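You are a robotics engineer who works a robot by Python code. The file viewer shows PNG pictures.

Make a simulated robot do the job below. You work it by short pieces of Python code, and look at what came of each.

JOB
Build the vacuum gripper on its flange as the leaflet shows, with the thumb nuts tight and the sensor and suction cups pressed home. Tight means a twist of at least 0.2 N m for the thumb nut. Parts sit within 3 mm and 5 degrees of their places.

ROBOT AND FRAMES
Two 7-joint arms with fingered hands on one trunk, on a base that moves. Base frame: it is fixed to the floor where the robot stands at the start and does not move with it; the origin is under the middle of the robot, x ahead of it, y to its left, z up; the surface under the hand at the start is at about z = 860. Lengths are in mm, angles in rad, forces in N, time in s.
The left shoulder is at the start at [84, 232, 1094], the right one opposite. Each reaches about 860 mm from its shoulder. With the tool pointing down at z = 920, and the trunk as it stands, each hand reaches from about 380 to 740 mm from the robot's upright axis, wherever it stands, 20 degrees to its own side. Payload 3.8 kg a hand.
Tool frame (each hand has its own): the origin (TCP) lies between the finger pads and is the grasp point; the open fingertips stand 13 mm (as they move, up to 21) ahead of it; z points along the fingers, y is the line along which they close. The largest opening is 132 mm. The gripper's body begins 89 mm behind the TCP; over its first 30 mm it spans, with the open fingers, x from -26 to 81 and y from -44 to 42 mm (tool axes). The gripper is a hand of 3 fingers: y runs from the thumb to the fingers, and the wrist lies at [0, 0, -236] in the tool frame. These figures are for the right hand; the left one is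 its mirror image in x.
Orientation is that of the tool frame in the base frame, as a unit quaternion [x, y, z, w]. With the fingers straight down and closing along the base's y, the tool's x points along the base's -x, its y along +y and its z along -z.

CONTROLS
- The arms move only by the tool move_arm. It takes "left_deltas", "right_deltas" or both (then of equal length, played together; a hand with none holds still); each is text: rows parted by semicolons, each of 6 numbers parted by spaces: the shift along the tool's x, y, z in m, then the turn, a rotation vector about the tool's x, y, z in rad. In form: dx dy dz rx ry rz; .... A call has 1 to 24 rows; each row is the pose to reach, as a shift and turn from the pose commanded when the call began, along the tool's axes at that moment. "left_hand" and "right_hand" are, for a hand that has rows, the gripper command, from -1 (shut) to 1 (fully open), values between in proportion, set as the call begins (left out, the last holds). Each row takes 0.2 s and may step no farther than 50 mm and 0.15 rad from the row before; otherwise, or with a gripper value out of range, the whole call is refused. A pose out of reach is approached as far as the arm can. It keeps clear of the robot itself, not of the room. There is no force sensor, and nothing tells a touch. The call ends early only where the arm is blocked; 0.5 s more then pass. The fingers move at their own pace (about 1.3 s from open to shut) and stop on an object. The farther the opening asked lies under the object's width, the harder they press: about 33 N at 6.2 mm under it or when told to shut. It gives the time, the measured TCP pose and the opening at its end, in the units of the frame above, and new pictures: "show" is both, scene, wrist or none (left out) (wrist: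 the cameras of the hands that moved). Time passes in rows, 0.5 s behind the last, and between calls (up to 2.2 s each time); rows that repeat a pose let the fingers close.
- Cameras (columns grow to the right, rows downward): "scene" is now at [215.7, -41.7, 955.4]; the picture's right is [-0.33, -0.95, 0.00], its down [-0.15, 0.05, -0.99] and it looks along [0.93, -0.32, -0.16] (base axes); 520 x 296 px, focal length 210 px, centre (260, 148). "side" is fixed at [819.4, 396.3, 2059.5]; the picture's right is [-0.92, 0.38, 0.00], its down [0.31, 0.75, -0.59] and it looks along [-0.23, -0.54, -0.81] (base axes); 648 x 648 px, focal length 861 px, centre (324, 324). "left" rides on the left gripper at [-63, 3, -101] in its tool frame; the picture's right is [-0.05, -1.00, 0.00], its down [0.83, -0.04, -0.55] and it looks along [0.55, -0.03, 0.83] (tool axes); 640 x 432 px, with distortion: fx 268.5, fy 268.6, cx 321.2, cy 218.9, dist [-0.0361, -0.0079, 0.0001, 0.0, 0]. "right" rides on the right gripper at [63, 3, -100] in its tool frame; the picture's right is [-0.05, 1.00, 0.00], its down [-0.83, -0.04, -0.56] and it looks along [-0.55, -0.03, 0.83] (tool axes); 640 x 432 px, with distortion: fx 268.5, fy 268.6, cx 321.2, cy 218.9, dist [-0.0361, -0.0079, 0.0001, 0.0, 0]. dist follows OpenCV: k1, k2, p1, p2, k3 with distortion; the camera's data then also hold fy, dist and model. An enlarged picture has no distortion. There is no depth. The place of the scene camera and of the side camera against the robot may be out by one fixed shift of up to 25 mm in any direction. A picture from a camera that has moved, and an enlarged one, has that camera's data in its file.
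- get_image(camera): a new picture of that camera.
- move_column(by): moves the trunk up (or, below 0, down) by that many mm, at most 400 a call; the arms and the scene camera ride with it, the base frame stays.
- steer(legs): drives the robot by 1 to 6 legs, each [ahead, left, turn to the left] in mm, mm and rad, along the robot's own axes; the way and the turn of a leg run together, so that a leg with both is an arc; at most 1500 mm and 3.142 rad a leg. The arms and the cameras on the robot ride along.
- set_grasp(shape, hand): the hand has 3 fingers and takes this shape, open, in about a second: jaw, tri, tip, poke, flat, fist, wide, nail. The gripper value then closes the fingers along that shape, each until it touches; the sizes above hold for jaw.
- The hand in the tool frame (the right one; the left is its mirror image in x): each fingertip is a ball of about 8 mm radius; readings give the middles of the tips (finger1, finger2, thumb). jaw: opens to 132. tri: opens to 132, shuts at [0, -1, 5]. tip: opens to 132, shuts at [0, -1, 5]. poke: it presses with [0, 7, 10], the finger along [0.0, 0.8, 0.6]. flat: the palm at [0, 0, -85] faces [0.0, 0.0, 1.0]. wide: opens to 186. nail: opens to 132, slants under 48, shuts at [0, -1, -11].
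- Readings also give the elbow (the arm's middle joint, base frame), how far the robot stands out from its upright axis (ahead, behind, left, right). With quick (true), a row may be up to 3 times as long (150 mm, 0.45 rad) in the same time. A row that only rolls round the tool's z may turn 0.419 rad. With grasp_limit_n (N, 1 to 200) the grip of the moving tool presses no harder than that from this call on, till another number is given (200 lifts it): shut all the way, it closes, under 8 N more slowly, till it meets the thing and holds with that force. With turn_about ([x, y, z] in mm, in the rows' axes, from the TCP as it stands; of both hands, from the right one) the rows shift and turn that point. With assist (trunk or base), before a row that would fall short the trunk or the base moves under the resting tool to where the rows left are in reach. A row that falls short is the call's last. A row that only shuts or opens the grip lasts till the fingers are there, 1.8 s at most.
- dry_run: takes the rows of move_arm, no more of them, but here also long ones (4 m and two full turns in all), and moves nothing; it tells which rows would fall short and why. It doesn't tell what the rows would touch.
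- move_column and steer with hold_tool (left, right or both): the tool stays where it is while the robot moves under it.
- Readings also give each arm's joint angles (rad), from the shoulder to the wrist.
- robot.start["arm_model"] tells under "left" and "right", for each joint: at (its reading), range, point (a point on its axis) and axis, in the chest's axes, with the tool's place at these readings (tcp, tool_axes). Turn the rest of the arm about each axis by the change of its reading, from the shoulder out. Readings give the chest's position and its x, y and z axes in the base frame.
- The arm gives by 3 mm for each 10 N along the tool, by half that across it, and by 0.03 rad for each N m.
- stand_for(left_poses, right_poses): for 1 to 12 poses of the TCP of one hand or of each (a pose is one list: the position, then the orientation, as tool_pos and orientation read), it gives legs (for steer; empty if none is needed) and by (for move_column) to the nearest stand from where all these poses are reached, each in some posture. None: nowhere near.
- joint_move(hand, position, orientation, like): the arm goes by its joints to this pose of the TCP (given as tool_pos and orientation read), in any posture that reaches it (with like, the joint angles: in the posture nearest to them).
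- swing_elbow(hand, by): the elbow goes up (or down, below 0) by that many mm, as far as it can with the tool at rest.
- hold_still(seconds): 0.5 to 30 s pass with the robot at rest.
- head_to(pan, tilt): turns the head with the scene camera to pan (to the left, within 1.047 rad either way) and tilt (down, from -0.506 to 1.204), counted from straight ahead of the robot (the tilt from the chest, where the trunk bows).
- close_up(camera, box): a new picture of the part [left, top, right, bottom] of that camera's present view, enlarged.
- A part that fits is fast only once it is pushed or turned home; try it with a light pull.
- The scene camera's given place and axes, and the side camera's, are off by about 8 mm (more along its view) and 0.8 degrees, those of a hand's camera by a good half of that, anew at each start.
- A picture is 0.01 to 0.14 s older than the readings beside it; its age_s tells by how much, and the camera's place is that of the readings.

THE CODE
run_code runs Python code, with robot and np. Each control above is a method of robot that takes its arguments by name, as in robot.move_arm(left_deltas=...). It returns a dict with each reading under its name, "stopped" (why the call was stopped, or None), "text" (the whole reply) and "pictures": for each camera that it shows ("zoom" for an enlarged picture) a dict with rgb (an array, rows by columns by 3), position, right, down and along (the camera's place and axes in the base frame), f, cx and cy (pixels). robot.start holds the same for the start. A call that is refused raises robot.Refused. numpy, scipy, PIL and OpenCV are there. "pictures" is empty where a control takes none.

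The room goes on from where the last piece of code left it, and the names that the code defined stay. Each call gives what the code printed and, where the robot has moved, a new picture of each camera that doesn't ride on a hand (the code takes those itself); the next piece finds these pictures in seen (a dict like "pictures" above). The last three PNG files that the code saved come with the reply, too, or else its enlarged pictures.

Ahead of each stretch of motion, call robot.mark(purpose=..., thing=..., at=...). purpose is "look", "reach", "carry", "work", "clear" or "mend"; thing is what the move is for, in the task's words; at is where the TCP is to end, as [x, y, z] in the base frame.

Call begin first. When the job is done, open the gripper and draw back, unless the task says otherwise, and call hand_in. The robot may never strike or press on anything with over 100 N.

Request:
begin()

```text
The code runs in /workdir/runs/start0.
clock: 0.0
left_tool_pos: [305.7, -21.4, 1157.5]
left_orientation: [0.0, 1.0, -0.002, 0.0]
left_opening: 132.0
left_shape: jaw
left_fingertips: [[-11.5, 74.1, 5.1], [11.0, 73.9, 5.4], [-0.1, -75.1, 4.0]]
left_joint angles: [2.648, 0.744, -1.101, 1.719, -0.84, 1.836, 0.187]
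left_elbow: [333.0, 260.3, 1298.3]
right_tool_pos: [368.6, -441.2, 1129.0]
right_orientation: [-0.001, 1.0, 0.0, 0.0]
right_opening: 132.0
right_shape: jaw
right_fingertips: [[12.6, 74.2, 4.8], [-12.2, 73.9, 5.3], [-0.1, -75.0, 3.2]]
right_joint angles: [0.827, 2.412, -0.159, 1.641, -0.77, 1.74, 1.733]
right_elbow: [80.9, -466.4, 1296.5]
trunk travel left (down, up): [-375.0, 107.0]
robot x, y, heading: [-1.2, -0.2, -0.001]
stands out: [411.0, 280.0, 321.0, 540.0]
chest position: [41.3, -0.0, 1073.5]
chest axes: [[0.8929, 0.0, -0.4503], [0.0, 1.0, 0.0], [0.4503, 0.0, 0.8929]]
head pan, tilt: [-0.332, 0.164]
at 0 s; pictures: scene, side
```

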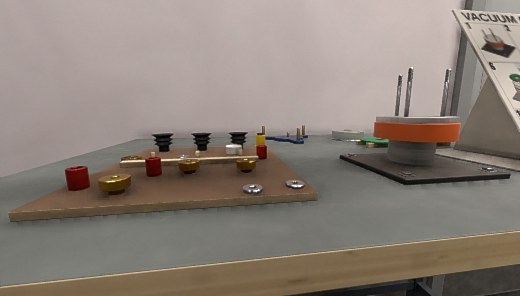

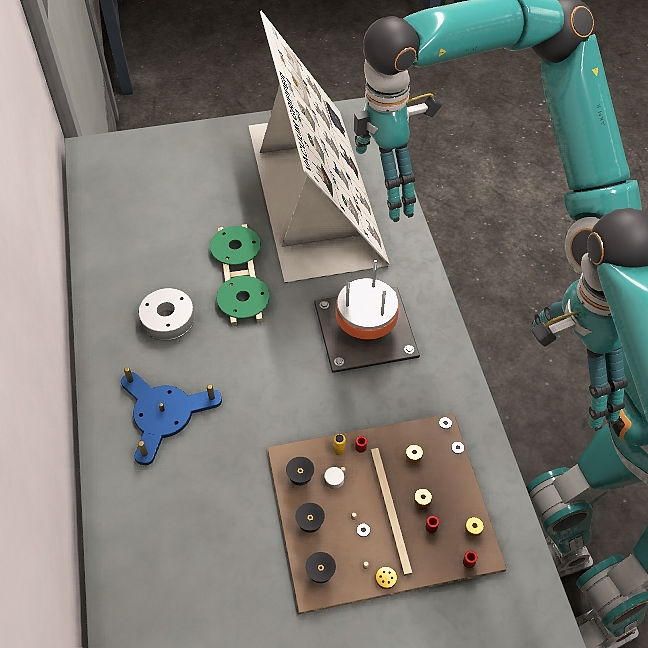

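```python
import numpy as np, cv2
from PIL import Image
print(robot.start.keys())
print(robot.start['arm_model'])
for k,v in robot.start['pictures'].items():
    print(k,{a:(b if a!='rgb' else b.shape) for a,b in v.items()})
def save(p,name,scale=1):
    im=Image.fromarray(p['rgb'] if isinstance(p,dict) else p)
    if scale!=1: im=im.resize((int(im.width*scale),int(im.height*scale)),Image.LANCZOS)
    im.save(name)
r=robot.close_up(camera='side',box=[250,400,520,630]); save(r['pictures']['zoom'],'a.png'); print(r['pictures']['zoom']['rgb'].shape, r['text'])
r=robot.close_up(camera='side',box=[100,200,440,480]); save(r['pictures']['zoom'],'b.png')
r=robot.get_image(camera='right'); save(r['pictures']['right'],'c.png')
```

```text
dict_keys(['stopped', 'text', 'clock', 'left_tool_pos', 'left_orientation', 'left_opening', 'left_shape', 'left_fingertips', 'left_joint angles', 'left_elbow', 'right_tool_pos', 'right_orientation', 'right_opening', 'right_shape', 'right_fingertips', 'right_joint angles', 'right_elbow', 'trunk travel left (down, up)', 'robot x, y, heading', 'stands out', 'chest position', 'chest axes', 'head pan, tilt', 'pictures', 'arm_model'])
{'left': {'at': [2.64784, 0.74264, -1.10148, 1.71897, -0.8395, 1.83539, 0.1871], 'range': [[-1.15192, 2.96706], [-0.40143, 2.56563], [-2.56563, 2.56563], [0.03491, 2.51327], [-2.86234, 2.86234], [-2.00713, 2.00713], [-3.00197, 3.00197]], 'point': [[20.0, 173.9, 0.0], [29.7, 231.6, 36.6], [71.1, 248.4, 122.4], [161.3, 260.1, 331.0], [146.4, 170.8, 372.9], [90.2, -21.1, 404.0], [114.9, -21.1, 354.9]], 'axis': [[0.0, -0.9553, -0.2955], [-0.8806, -0.1401, 0.4528], [-0.4282, -0.1741, -0.8867], [0.8772, -0.3159, -0.3616], [0.278, 0.9482, -0.1538], [0.8772, -0.1853, 0.4429], [-0.4505, 0.0011, 0.8928]], 'slides': [False, False,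 False, False, False, False, False], 'tcp': [196.6, -21.3, 193.0], 'tool_axes': [[-0.8928, -0.0007, -0.4505], [-0.0001, 1.0, -0.0013], [0.4505, -0.0011, -0.8928]]}, 'right': {'at': [0.82711, 2.41205, -0.15882, 1.64113, -0.76969, 1.7394, 1.73398], 'range': [[-1.15192, 2.96706], [-0.40143, 2.56563], [-2.56563, 2.56563], [0.03491, 2.51327], [-2.86234, 2.86234], [-2.00713, 2.00713], [-3.00197, 3.00197]], 'point': [[20.0, -173.9, 0.0], [35.0, -241.0, 6.3], [-1.7, -310.2, 63.0], [-64.5, -468.5, 214.0], [1.4, -474.2, 288.6], [161.9, -441.8, 407.6], [186.7, -441.8, 358.5]], 'axis': [[0.0, -0.9553, 0.2955], [-0.677, -0.2175, -0.7031], [-0.3791, -0.7158, 0.5864], [-0.5158, 0.6896, 0.5083], [0.793, 0.1598, 0.5879], [-0.1448, 0.9868, -0.073], [0.4504, 0.0001, -0.8928]], 'slides': [False, False, False, False, False, False, False], 'tcp': [268.4, -441.8, 196.6], 'tool_axes': [[-0.8928, 0.0002, -0.4504], [0.0002, 1.0, 0.0002], [0.4504, 0.0001, -0.8928]]}}
scene {'position': array([215.7, -41.7, 955.4]), 'right': array([-0.3261, -0.9453,  0.    ]), 'down': array([-0.1538,  0.0531, -0.9867]), 'along': array([ 0.9327, -0.3218, -0.1627]), 'f': 210.3, 'cx': 260.0, 'cy': 148.0, 'age_s': 0.045, 'rgb': (296, 520, 3)}
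right {'position': array([ 306.4, -437.6, 1229.9]), 'right': array([ 5.230e-02,  9.986e-01, -4.000e-04]), 'down': array([ 0.8312, -0.0433,  0.5543]), 'along': array([ 0.5535, -0.0293, -0.8324]), 'f': 268.5, 'cx': 321.2, 'cy': 218.9, 'fy': 268.6, 'dist': array([-0.0361, -0.0079,  0.0001,  0.    ,  0.    ]), 'model': 'radial', 'age_s': 0.045, 'rgb': (432, 640, 3)}
left {'position': array([ 367.2,  -16.8, 1259.3]), 'right': array([ 0.053 , -0.9986,  0.0027]), 'down': array([-0.8305, -0.0426,  0.5554]), 'along': array([-0.5545, -0.0316, -0.8315]), 'f': 268.5, 'cx': 321.2, 'cy': 218.9, 'fy': 268.6, 'dist': array([-0.0361, -0.0079,  0.0001,  0.    ,  0.    ]), 'model': 'radial', 'age_s': 0.035, 'rgb': (432, 640, 3)}
side {'position': array([ 819.4,  396.3, 2059.5]), 'right': array([-0.9233,  0.384 ,  0.    ]), 'down': array([ 0.3101,  0.7457, -0.5898]), 'along': array([-0.2265, -0.5445, -0.8076]), 'f': 860.8, 'cx': 324.0, 'cy': 324.0, 'age_s': 0.05, 'rgb': (648, 648, 3)}
(648, 648, 3) 2.40 times; it has an f, cx and cy of its own
at 0 s; pictures: a.png, b.png, c.png
```

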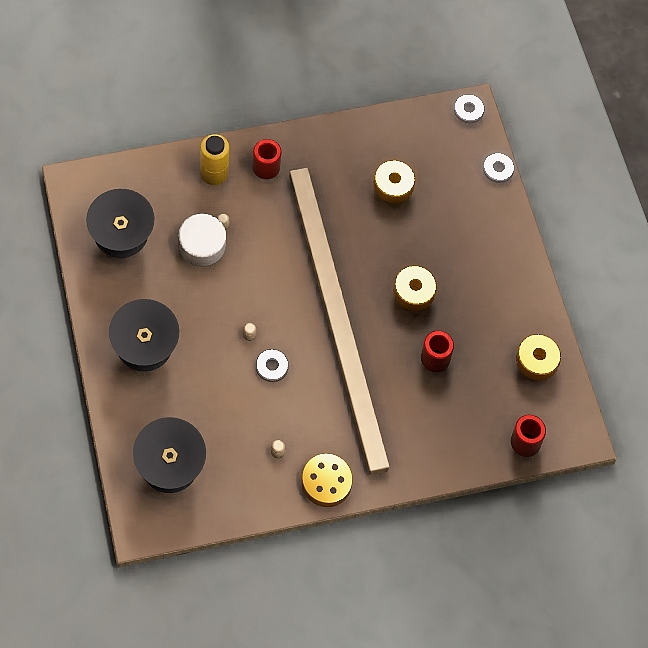

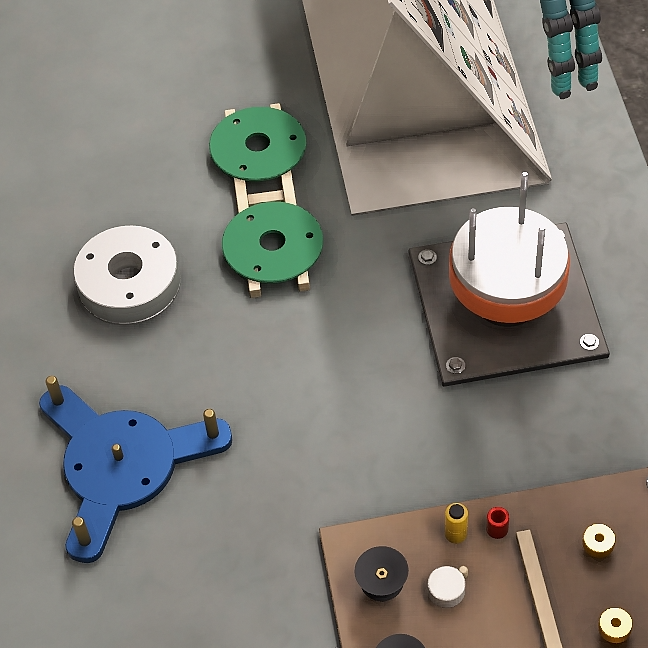

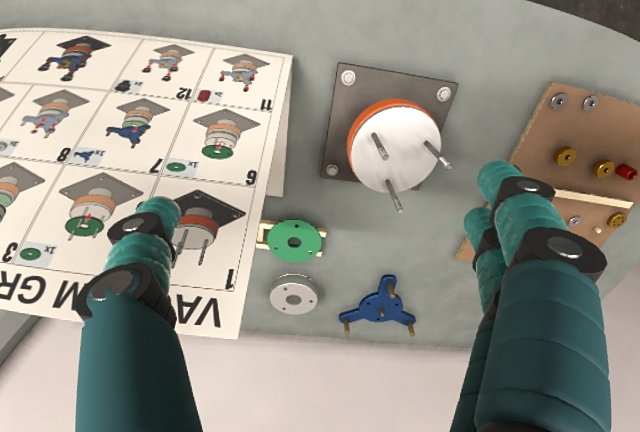

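```python
def ray(p,u,v):
    if 'dist' in p and np.any(p['dist']):
        K=np.array([[p['f'],0,p['cx']],[0,p.get('fy',p['f']),p['cy']],[0,0,1]])
        x,y=cv2.undistortPoints(np.array([[[u,v]]],float),K,np.array(p['dist'],float))[0,0]
    else:
        x=(u-p['cx'])/p['f']; y=(v-p['cy'])/p.get('fy',p['f'])
    d=p['along']+x*p['right']+y*p['down']
    return np.array(p['position'],float),d/np.linalg.norm(d)
def hit(p,u,v,z):
    o,d=ray(p,u,v); return o+d*(z-o[2])/d[2]
def proj(p,X):
    X=np.atleast_2d(np.array(X,float))-p['position']
    R=np.array([p['right'],p['down'],p['along']]); c=X@np.linalg.inv(R)
    x=c[:,0]/c[:,2]; y=c[:,1]/c[:,2]
    if 'dist' in p and np.any(p['dist']):
        k1,k2,p1,p2,k3=p['dist']; r2=x*x+y*y; s=1+k1*r2+k2*r2*r2+k3*r2**3
        x,y=x*s+2*p1*x*y+p2*(r2+2*x*x), y*s+p1*(r2+2*y*y)+2*p2*x*y
    return np.c_[x*p['f']+p['cx'],y*p.get('fy',p['f'])+p['cy']].squeeze()
S0=robot.start['pictures']['side']
for n,(u,v) in dict(lf1=(388,263),lf2=(283,280),lf3=(249,125),fl=(366,335),t1=(268,447),t2=(454,413),t3=(506,571),t4=(299,612),blue=(162,412),wh=(166,318),g1=(243,297),g2=(235,245)).items():
    print(n,hit(S0,u,v,860).round())
robot.mark(purpose='look',thing='leaflet',at=[368.6,-441.2,1129.0])
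r=robot.head_to(pan=-1.047,tilt=0.0)
print(r['text']); save(r['pictures']['scene'],'a.png',2)
```

```text
lf1 [ 323. -495.  860.]
lf2 [ 513. -531.  860.]
lf3 [ 430. -945.  860.]
fl [ 426. -363.  860.]
t1 [ 655. -226.  860.]
t2 [ 358. -169.  860.]
t3 [411.  90. 860.]
t4 [705.  31. 860.]
blue [ 790. -351.  860.]
wh [ 731. -530.  860.]
g1 [ 592. -522.  860.]
g2 [ 565. -643.  860.]
clock: 1.3
left_tool_pos: [305.7, -21.4, 1157.5]
left_orientation: [0.0, 1.0, -0.002, 0.0]
left_opening: 132.0
left_shape: jaw
left_fingertips: [[-11.5, 74.1, 5.1], [11.0, 73.9, 5.4], [-0.1, -75.1, 4.0]]
left_joint angles: [2.648, 0.742, -1.101, 1.719, -0.84, 1.836, 0.187]
left_elbow: [333.0, 260.3, 1298.3]
right_tool_pos: [368.6, -441.2, 1129.0]
right_orientation: [-0.001, 1.0, 0.0, 0.0]
right_opening: 132.0
right_shape: jaw
right_fingertips: [[12.6, 74.2, 4.8], [-12.2, 73.9, 5.3], [-0.1, -75.0, 3.2]]
right_joint angles: [0.827, 2.412, -0.159, 1.641, -0.77, 1.74, 1.733]
right_elbow: [80.9, -466.4, 1296.5]
trunk travel left (down, up): [-375.0, 107.0]
robot x, y, heading: [-1.2, -0.2, -0.001]
stands out: [411.0, 280.0, 321.0, 540.0]
chest position: [41.3, -0.0, 1073.5]
chest axes: [[0.8929, 0.0, -0.4503], [0.0, 1.0, 0.0], [0.4503, 0.0, 0.8929]]
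head pan, tilt: [-0.799, 0.0]
cut short: leg 1
at 1 s; pictures: scene, side, a.png
```

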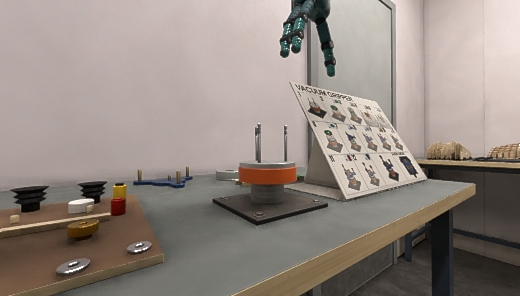

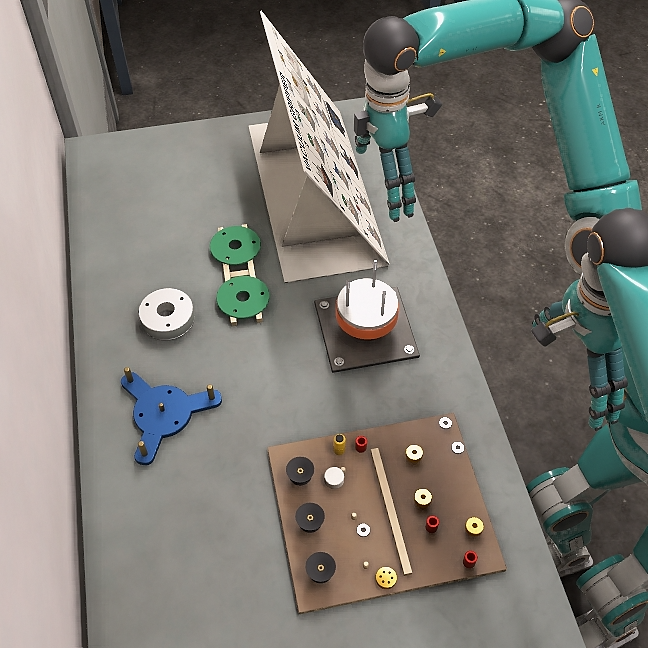

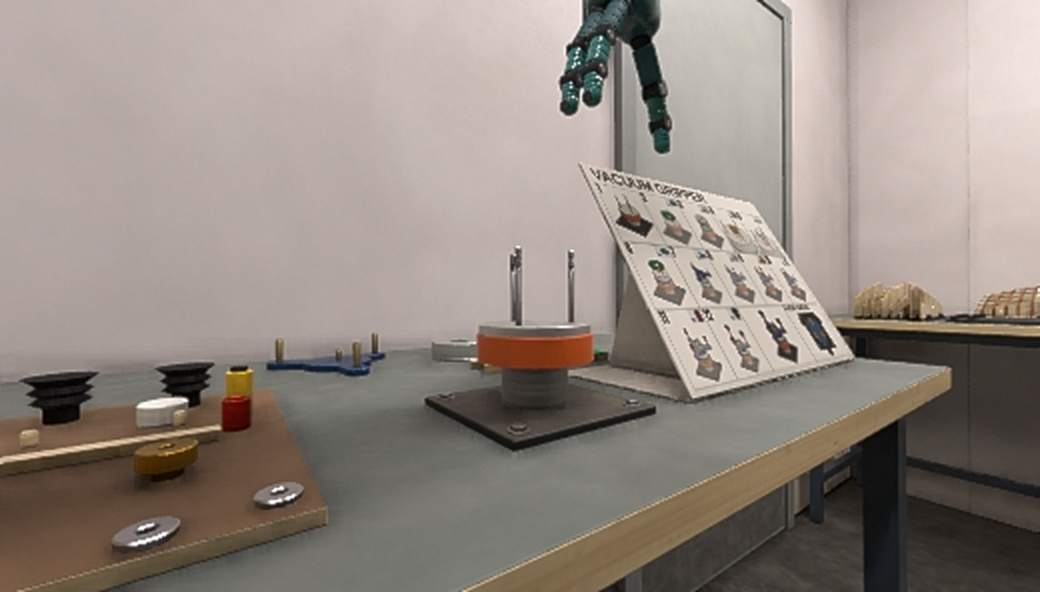

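```python
r=robot.close_up(camera='scene',box=[285,75,435,205]); z=r['pictures']['zoom']; print(r['text'],z['rgb'].shape); save(z,'a.png',2)
r=robot.close_up(camera='right',box=[0,20,300,340]); z=r['pictures']['zoom']; print(r['text'],z['rgb'].shape); save(z['rgb'][::-1,::-1],'b.png',2)
r=robot.close_up(camera='side',box=[250,0,400,270]); z=r['pictures']['zoom']; print(r['text'],z['rgb'].shape); save(z,'c.png',1.5)
```

```text
2.28 times; it has an f, cx and cy of its own (296, 520, 3)
1.16 times; it has an f, cx and cy of its own (435, 640, 3)
2.40 times; it has an f, cx and cy of its own (648, 648, 3)
at 1 s; pictures: a.png, b.png, c.png
```

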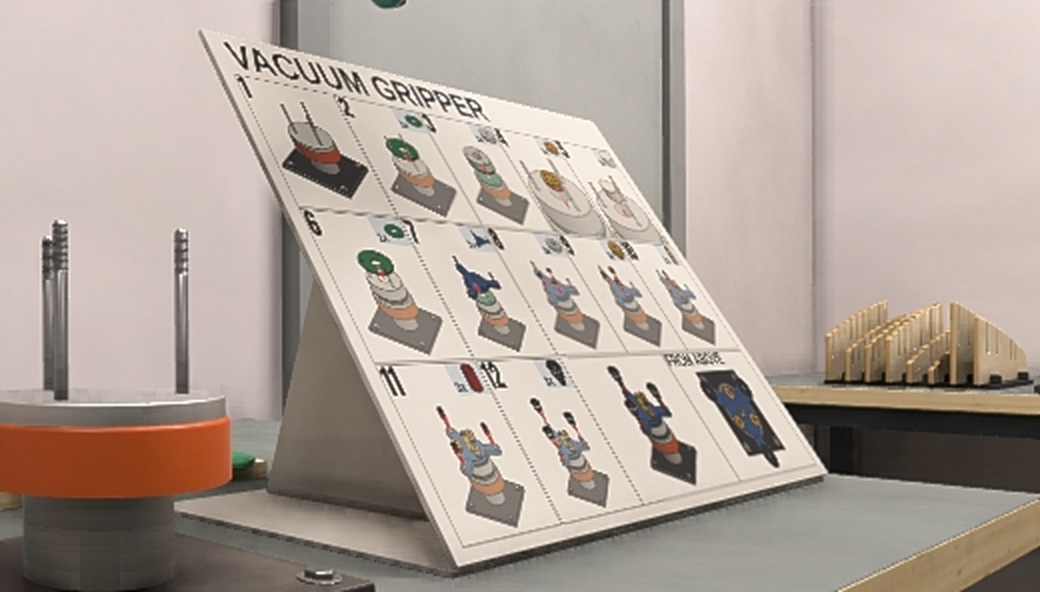

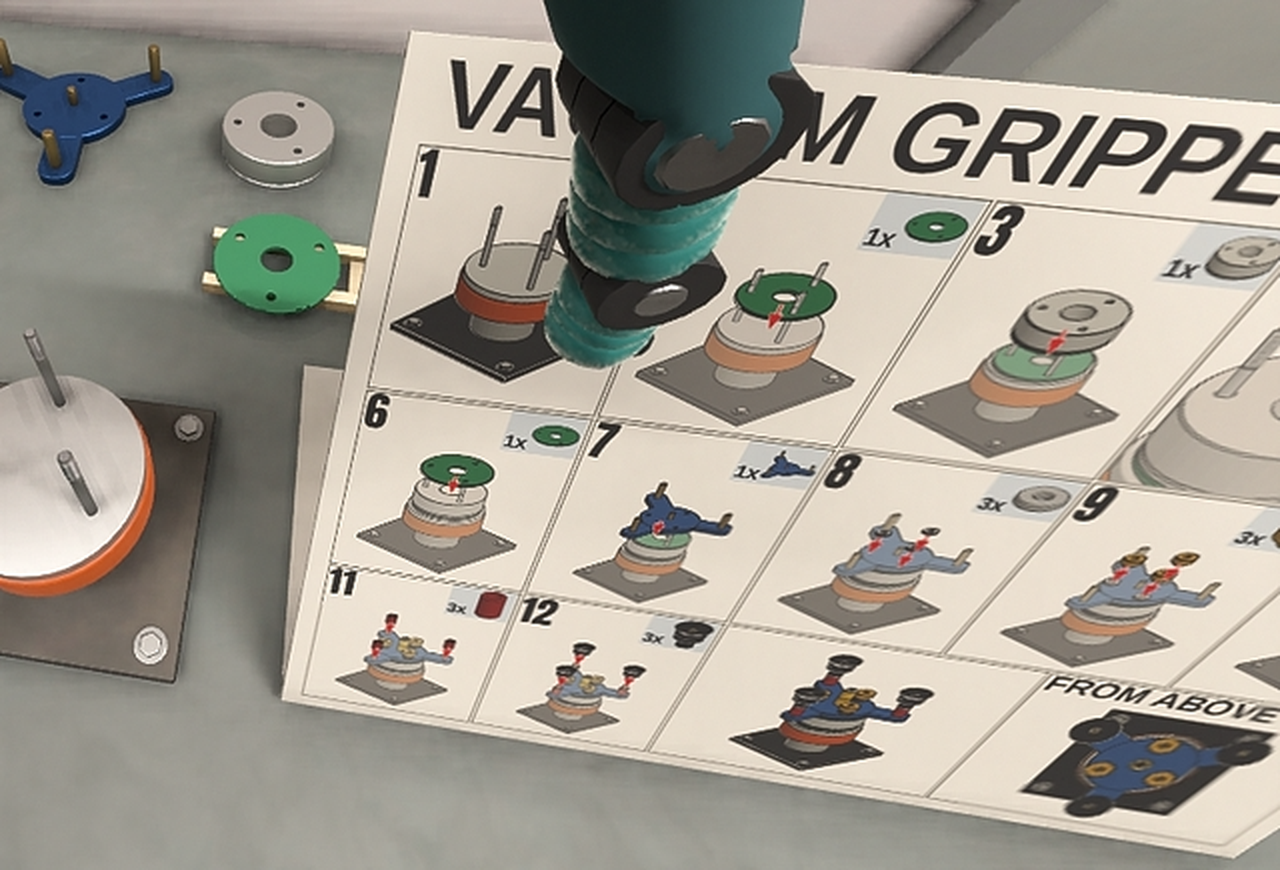

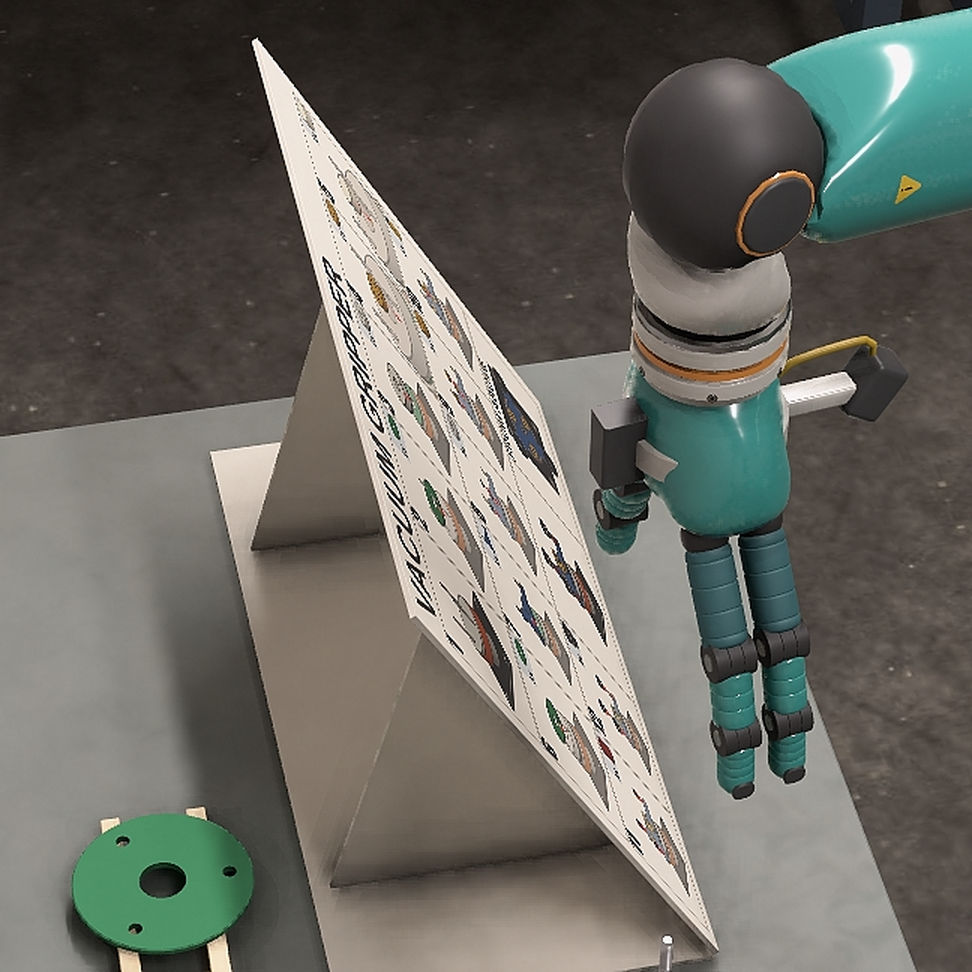

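```python
def zoom(cam,box):
    r=robot.close_up(camera=cam,box=[int(b) for b in box]); return r['pictures']['zoom']
z1=zoom('scene',[335,90,420,138]); save(z1,'a.png',2.4)
z2=zoom('scene',[335,122,420,170]); save(z2,'b.png',2.4)
z3=zoom('scene',[345,148,430,196]); save(z3,'c.png',2.4)
```

```text
at 1 s; pictures: a.png, b.png, c.png
```

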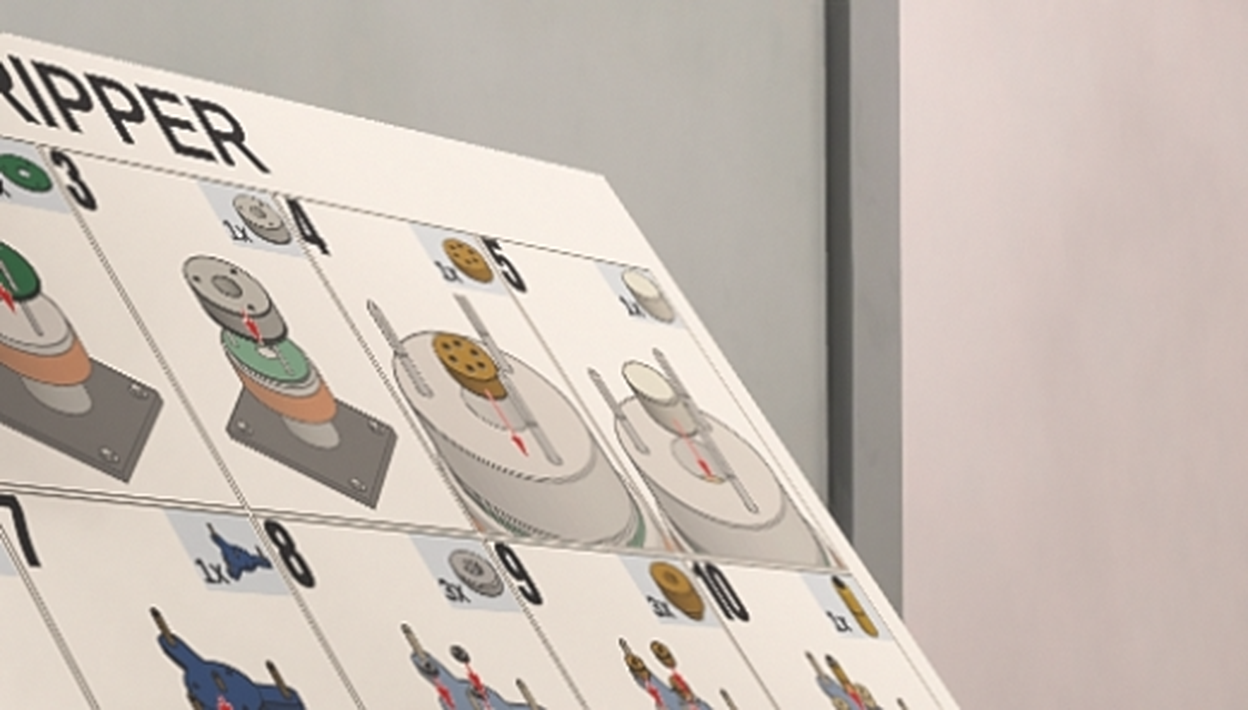

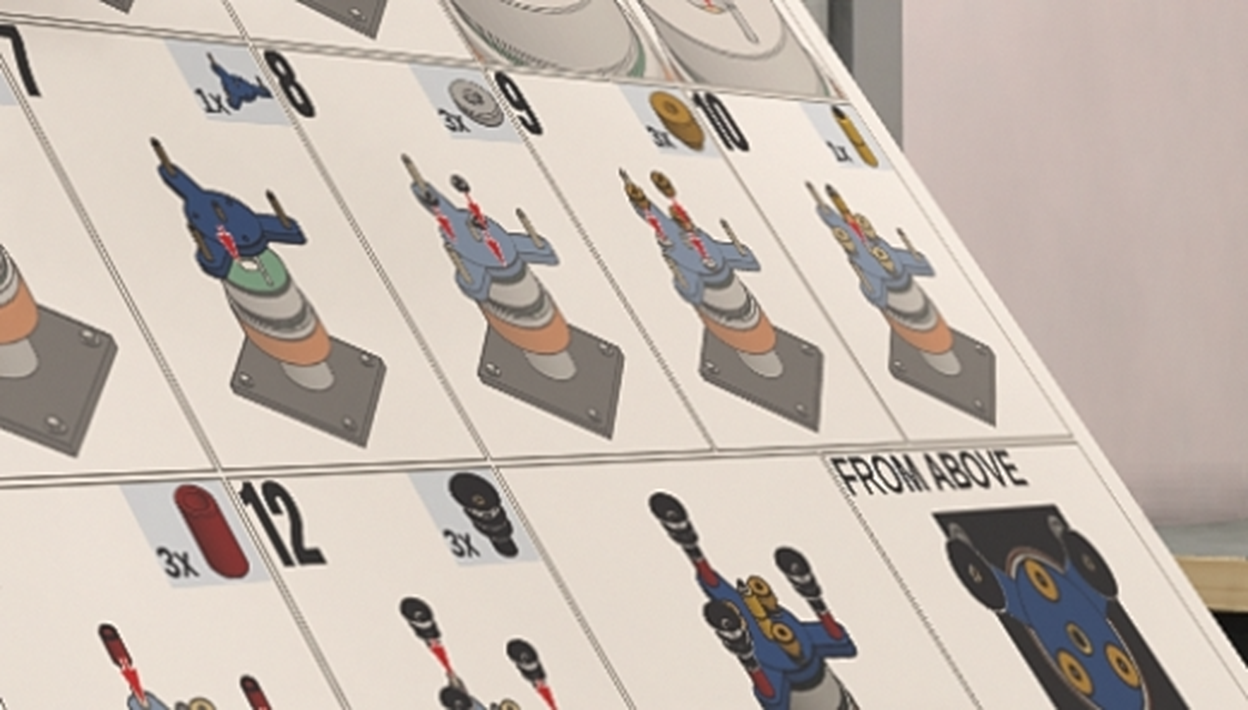

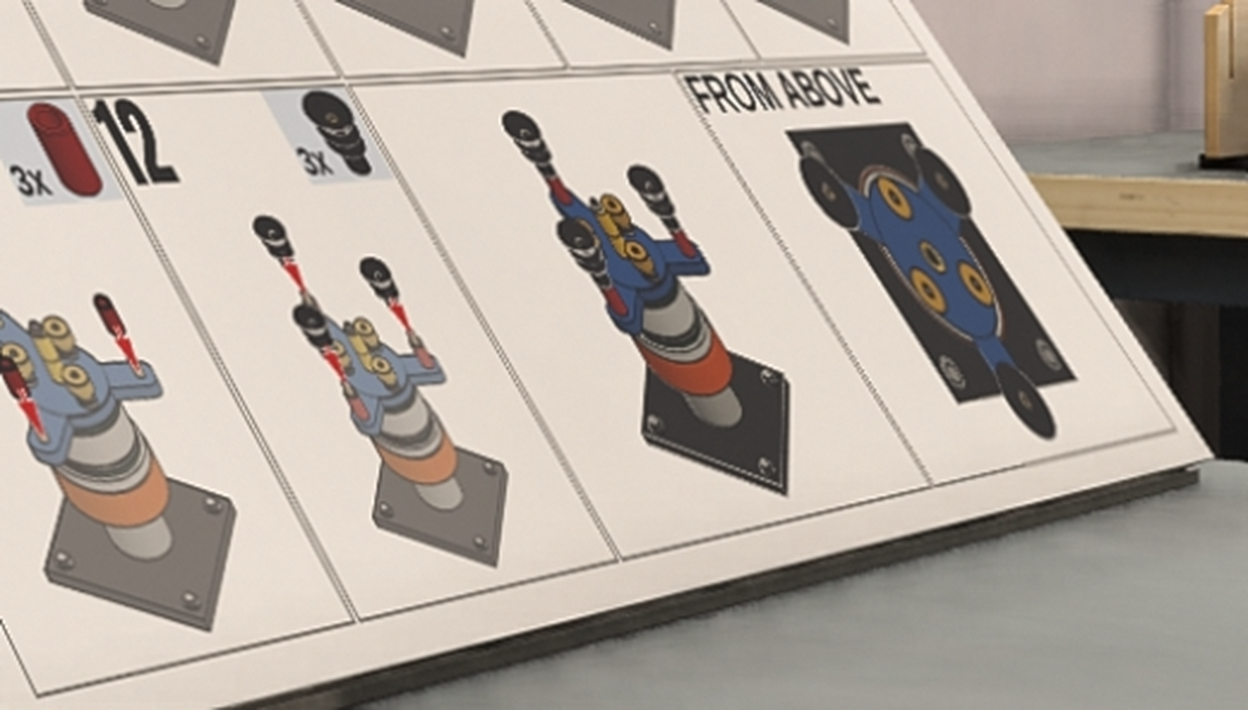

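```python
# rectified mosaic of the leaflet from scene zooms
SC=seen['scene']
def rectify(zs,corners,W,H):
    # corners: in 'scene' pixel coords TL,TR,BR,BL
    Hm=cv2.getPerspectiveTransform(np.float32([[0,0],[W,0],[W,H],[0,H]]),np.float32(corners))
    u,v=np.meshgrid(np.arange(W),np.arange(H)); q=np.stack([u,v,np.ones_like(u)],-1)@Hm.T; q=q[...,:2]/q[...,2:]
    d=SC['along']+((q[...,0]-SC['cx'])/SC['f'])[...,None]*SC['right']+((q[...,1]-SC['cy'])/SC['f'])[...,None]*SC['down']
    P=SC['position']+d.reshape(-1,3)*500
    out=np.zeros((H,W,3),np.uint8)
    for z in zs:
        uv=proj(z,P).reshape(H,W,2).astype(np.float32)
        im=cv2.remap(z['rgb'],uv[...,0],uv[...,1],cv2.INTER_CUBIC)
        m=(uv[...,0]>3)&(uv[...,0]<z['rgb'].shape[1]-4)&(uv[...,1]>3)&(uv[...,1]<z['rgb'].shape[0]-4)
        out[m]=im[m]
    return out
zs=[zoom('scene',b) for b in ([285,76,370,124],[290,115,375,163],[310,153,395,201])]+[z3,z2,z1]
o=rectify(zs,[[290,81],[376,101],[428,179],[346,200]],2000,1300)
save(o[:700],'a.png'); save(o[600:],'b.png')
```

```text
at 1 s; pictures: a.png, b.png
```

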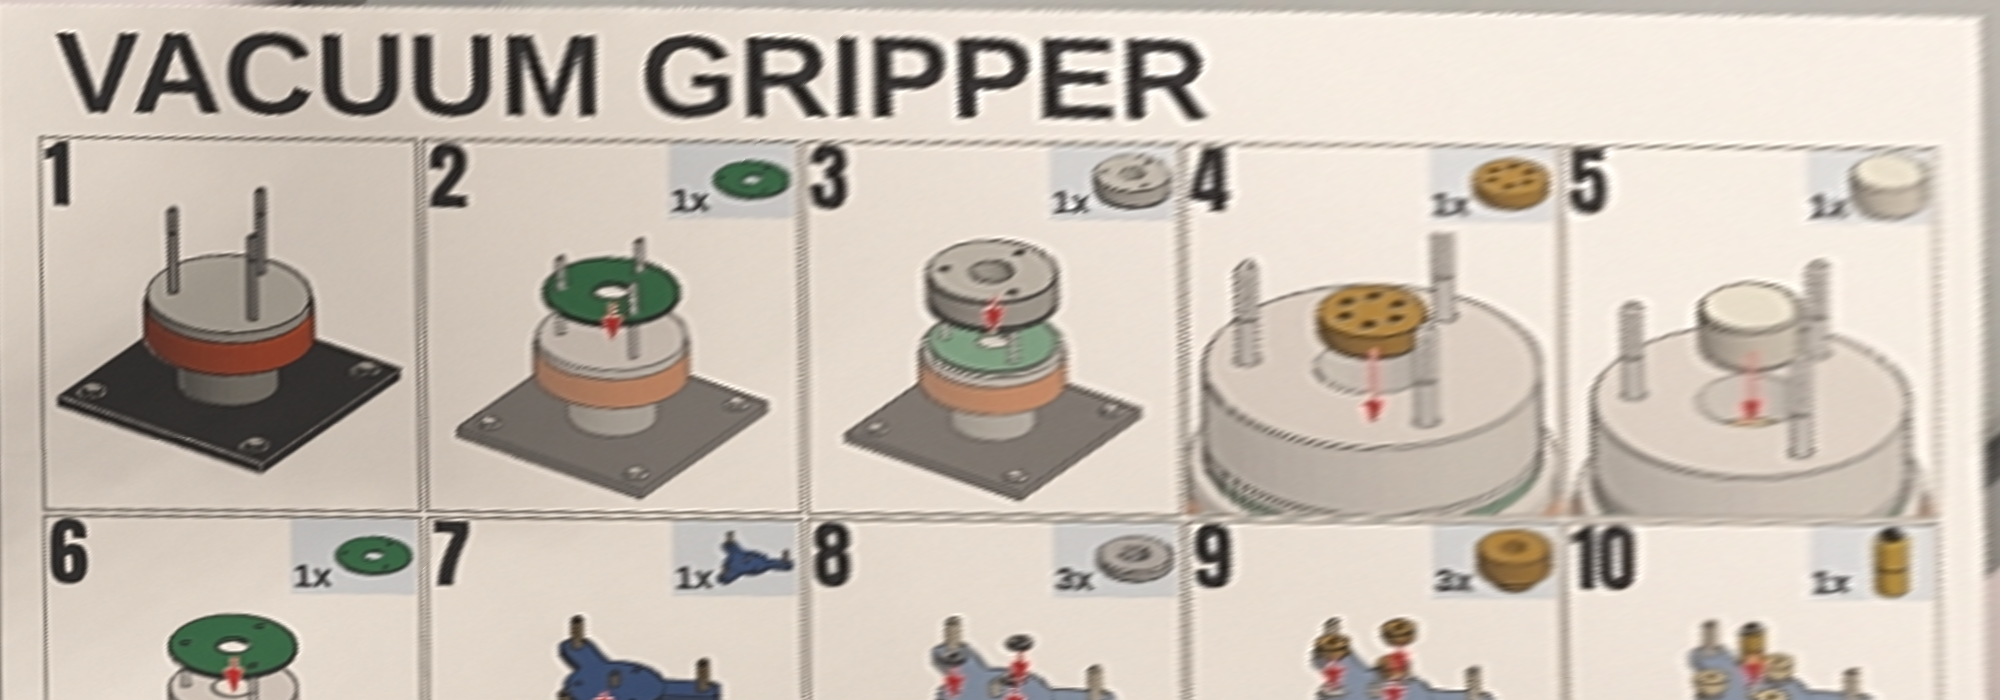

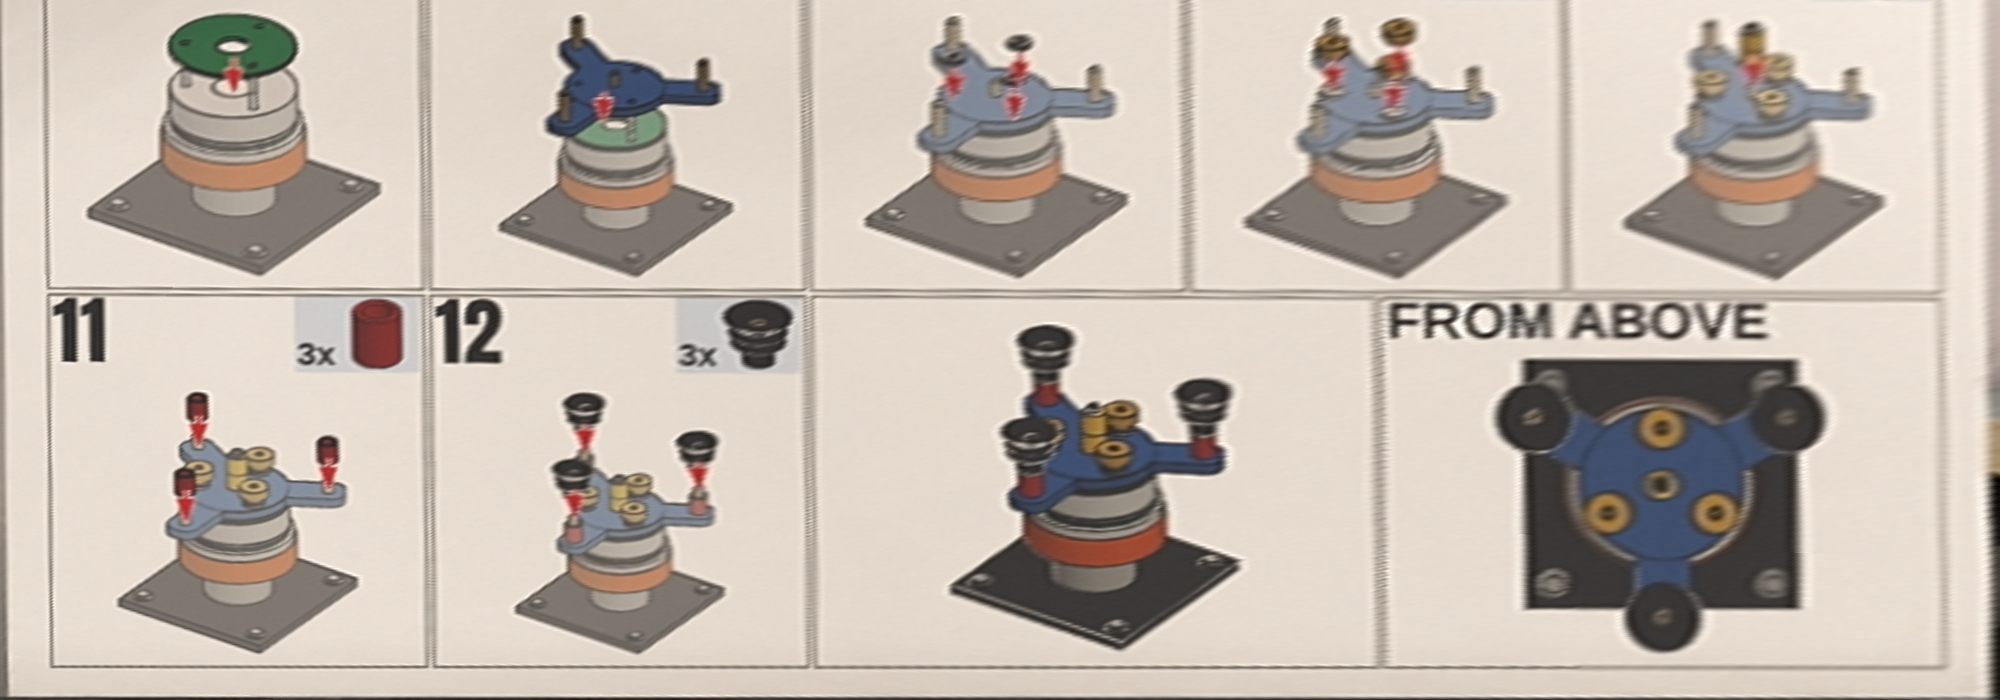

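```python
Z={}
def cz(cam,u,v,mag=6):
    W,H={'side':(648,648),'scene':(520,296),'right':(640,432),'left':(640,432)}[cam]
    w=W/mag; h=H/mag
    l=min(max(u-w/2,0),W-w); t=min(max(v-h/2,0),H-h)
    return zoom(cam,[round(l),round(t),round(l+w),round(t+h)])
Z['s_fl']=cz('side',367,315,5.5); Z['s_g']=cz('side',240,274,5.5); Z['s_body']=cz('side',166,315,6); Z['s_sp']=cz('side',170,414,5.5)
save(Z['s_fl'],'a.png',2); save(Z['s_g'],'b.png',2); save(np.hstack([Z['s_body']['rgb'],Z['s_sp']['rgb']]),'c.png',1.5)
```

```text
at 1 s; pictures: a.png, b.png, c.png
```

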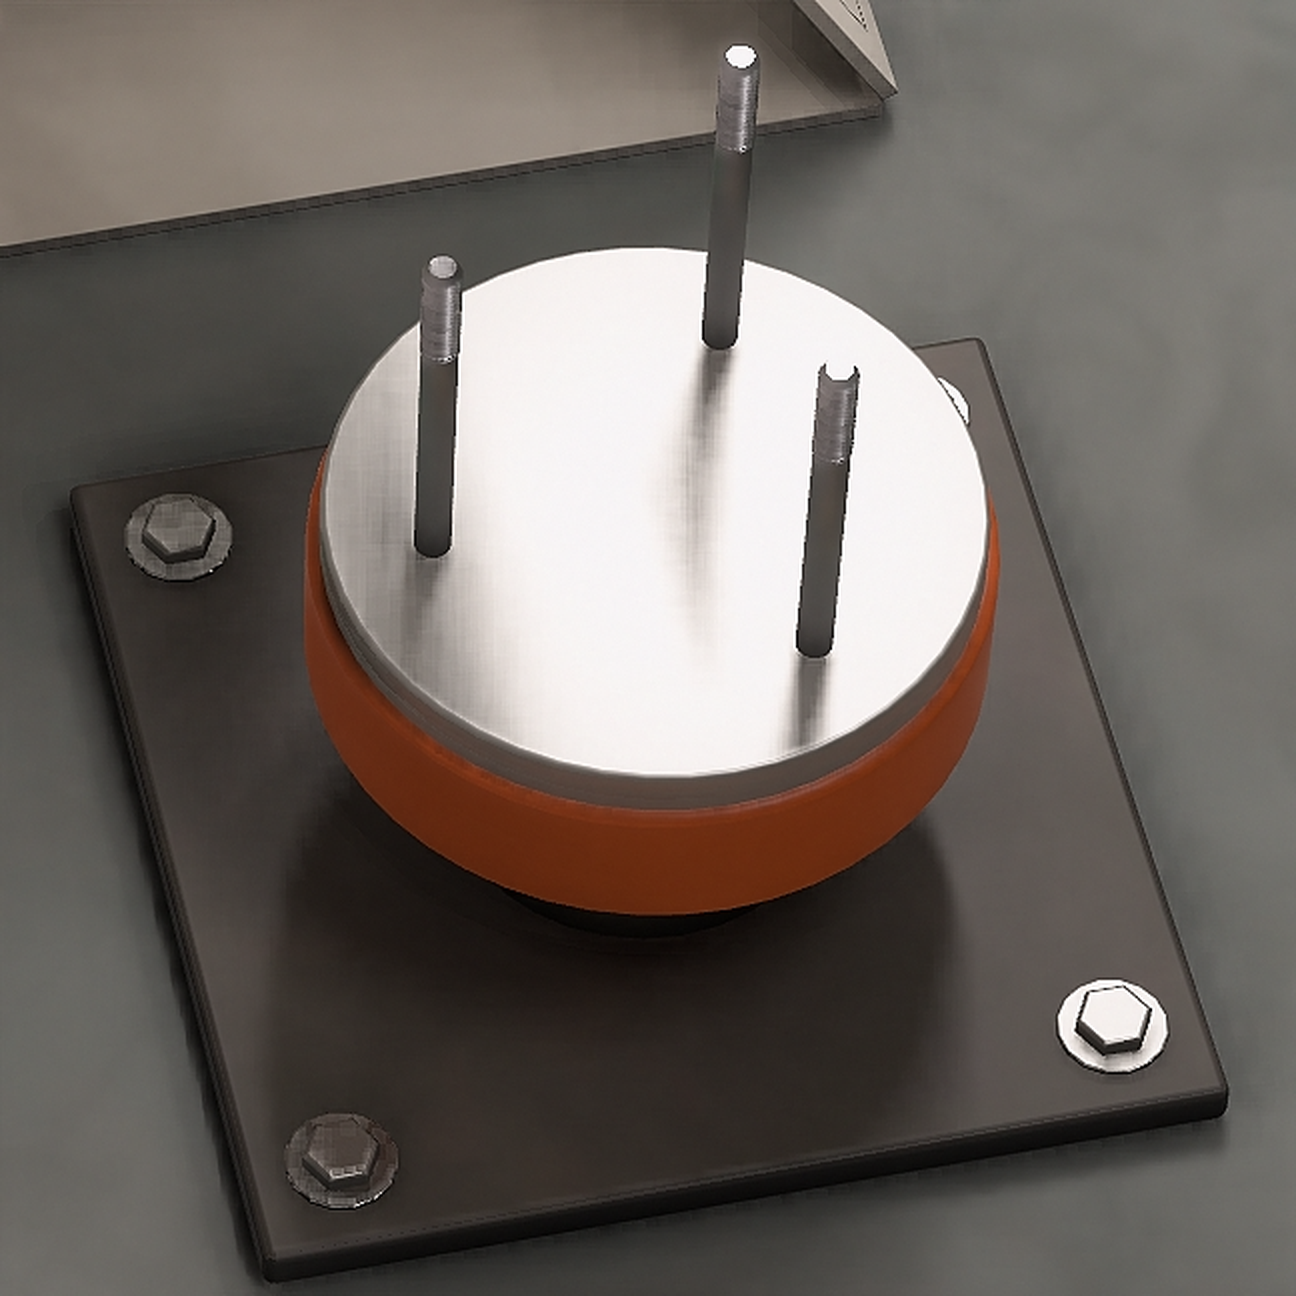

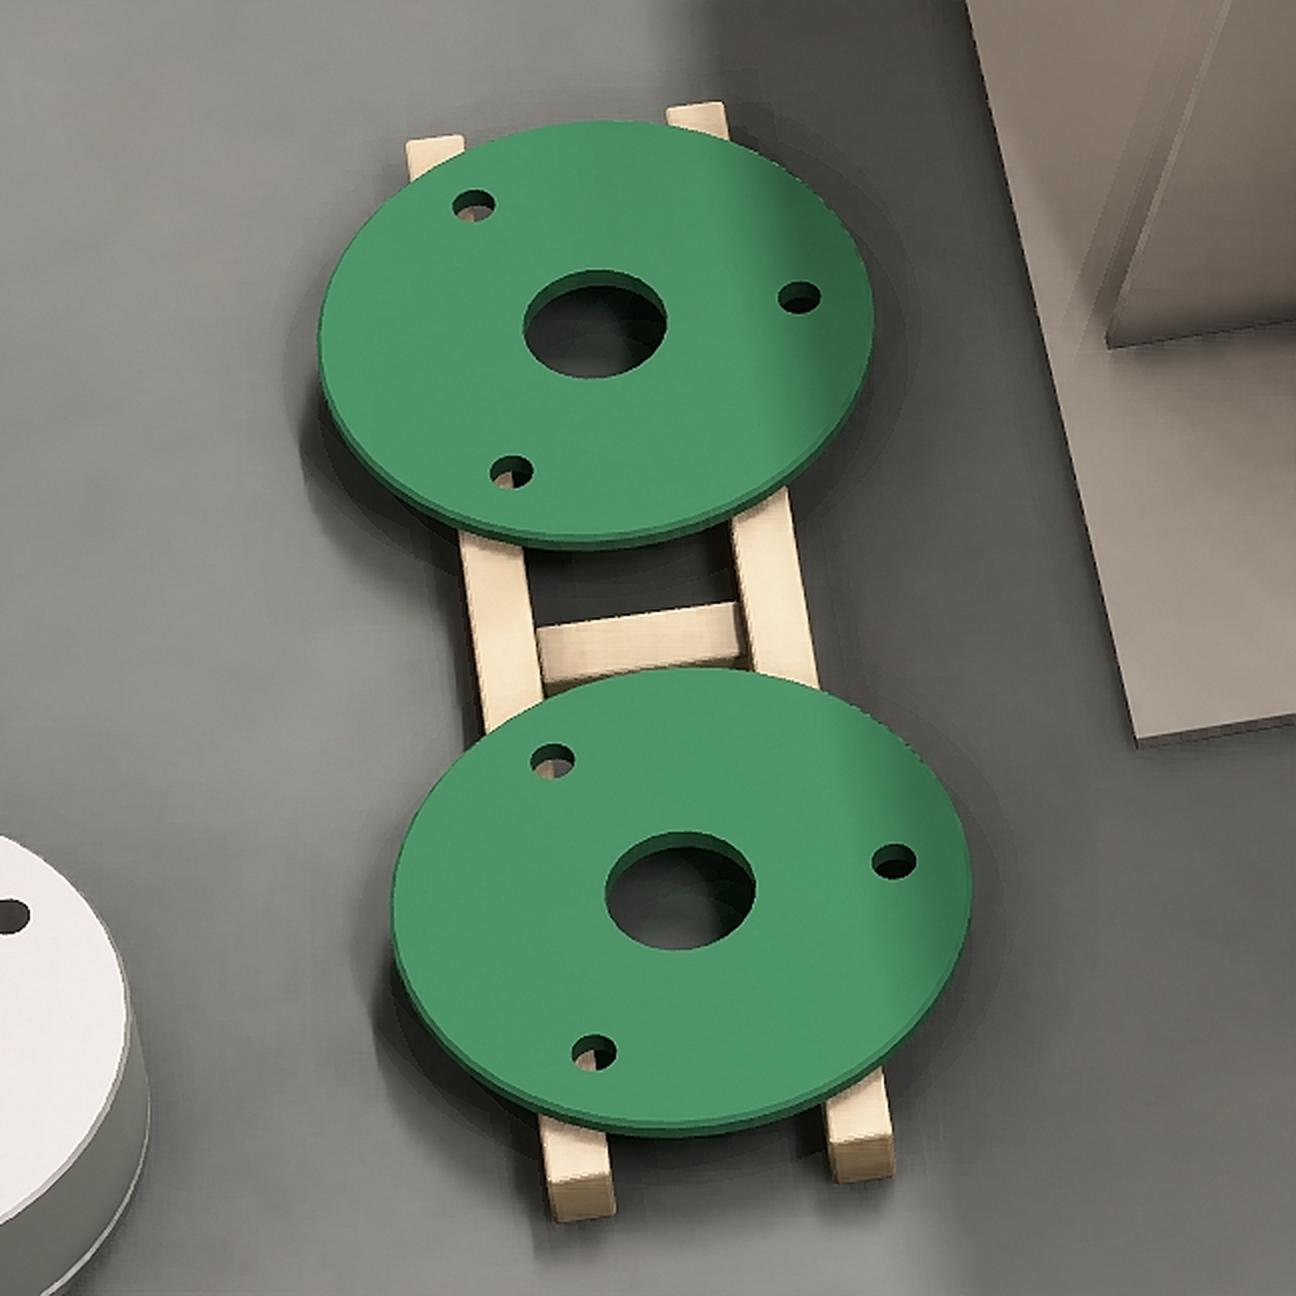

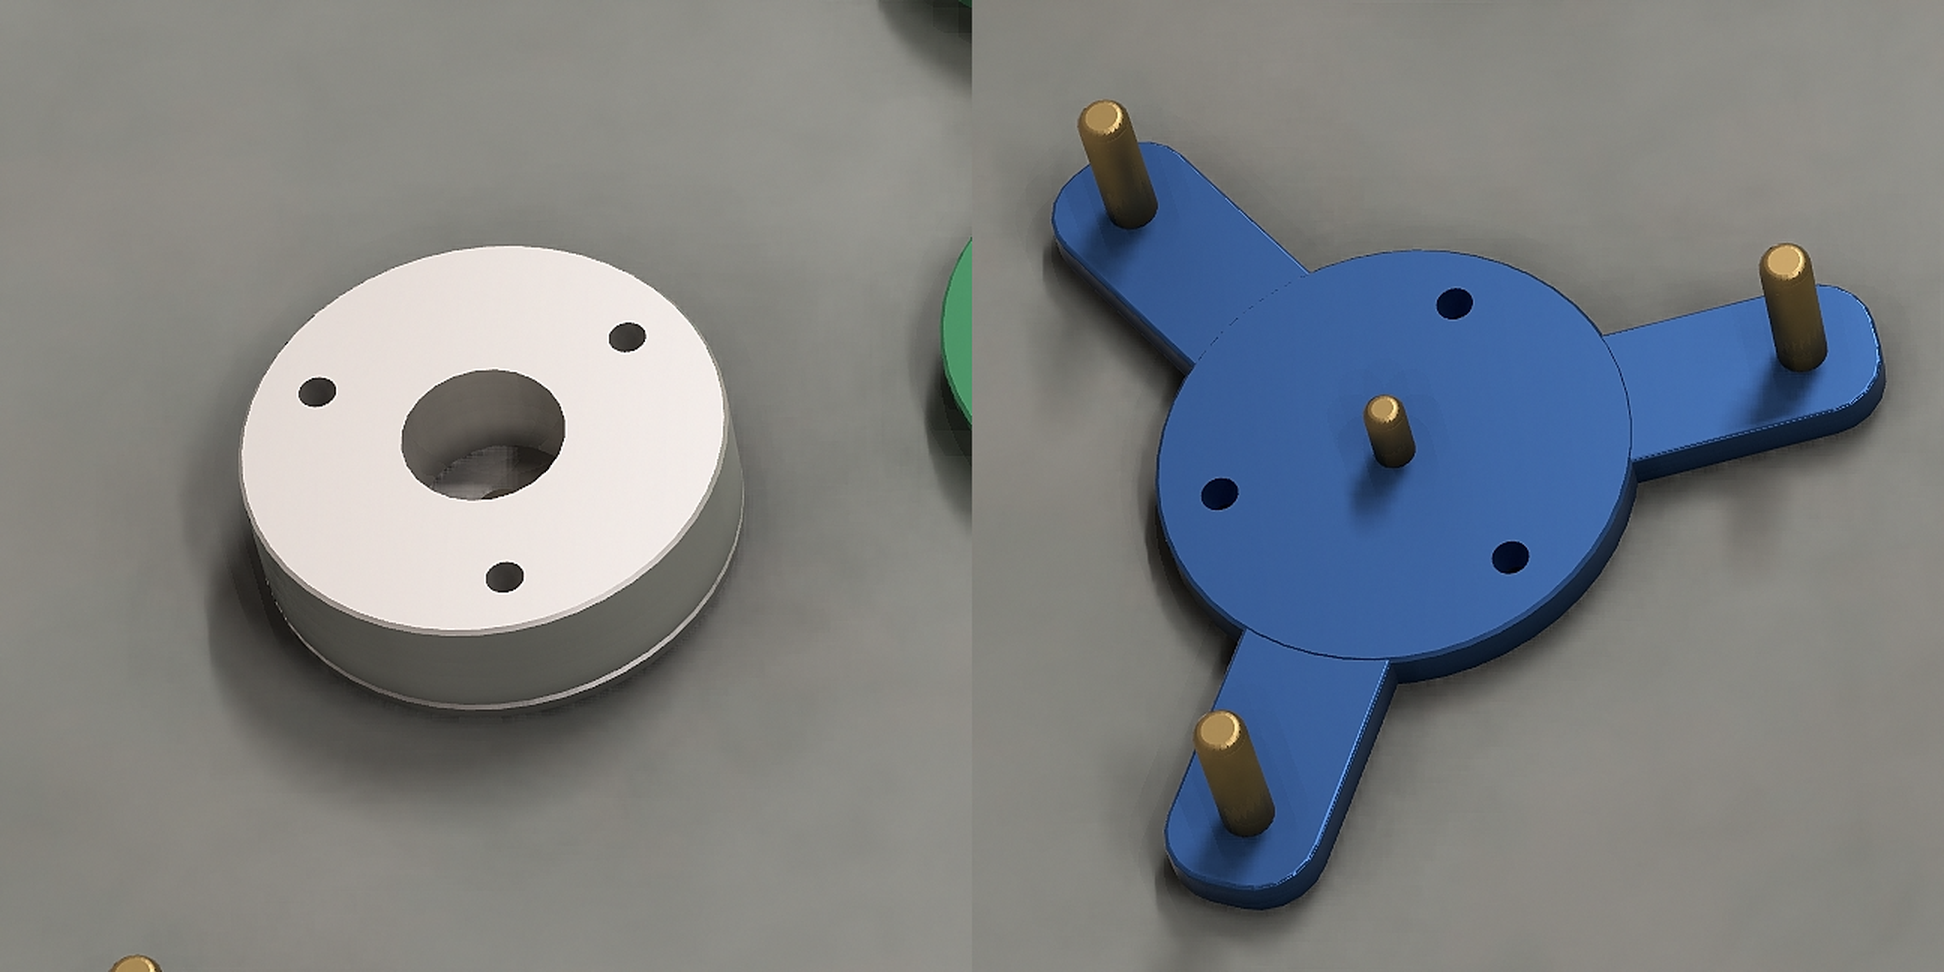

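```python
R0=robot.get_image(camera='right')['pictures']['right']
Z['r_fl']=cz('right',395,140,2.6); Z['r_g']=cz('right',295,265,4); Z['r_sp']=cz('right',380,303,5)
save(Z['r_fl'],'a.png',2); save(Z['r_g'],'b.png',2); save(Z['r_sp'],'c.png',2)
```

```text
at 1 s; pictures: a.png, b.png, c.png
```

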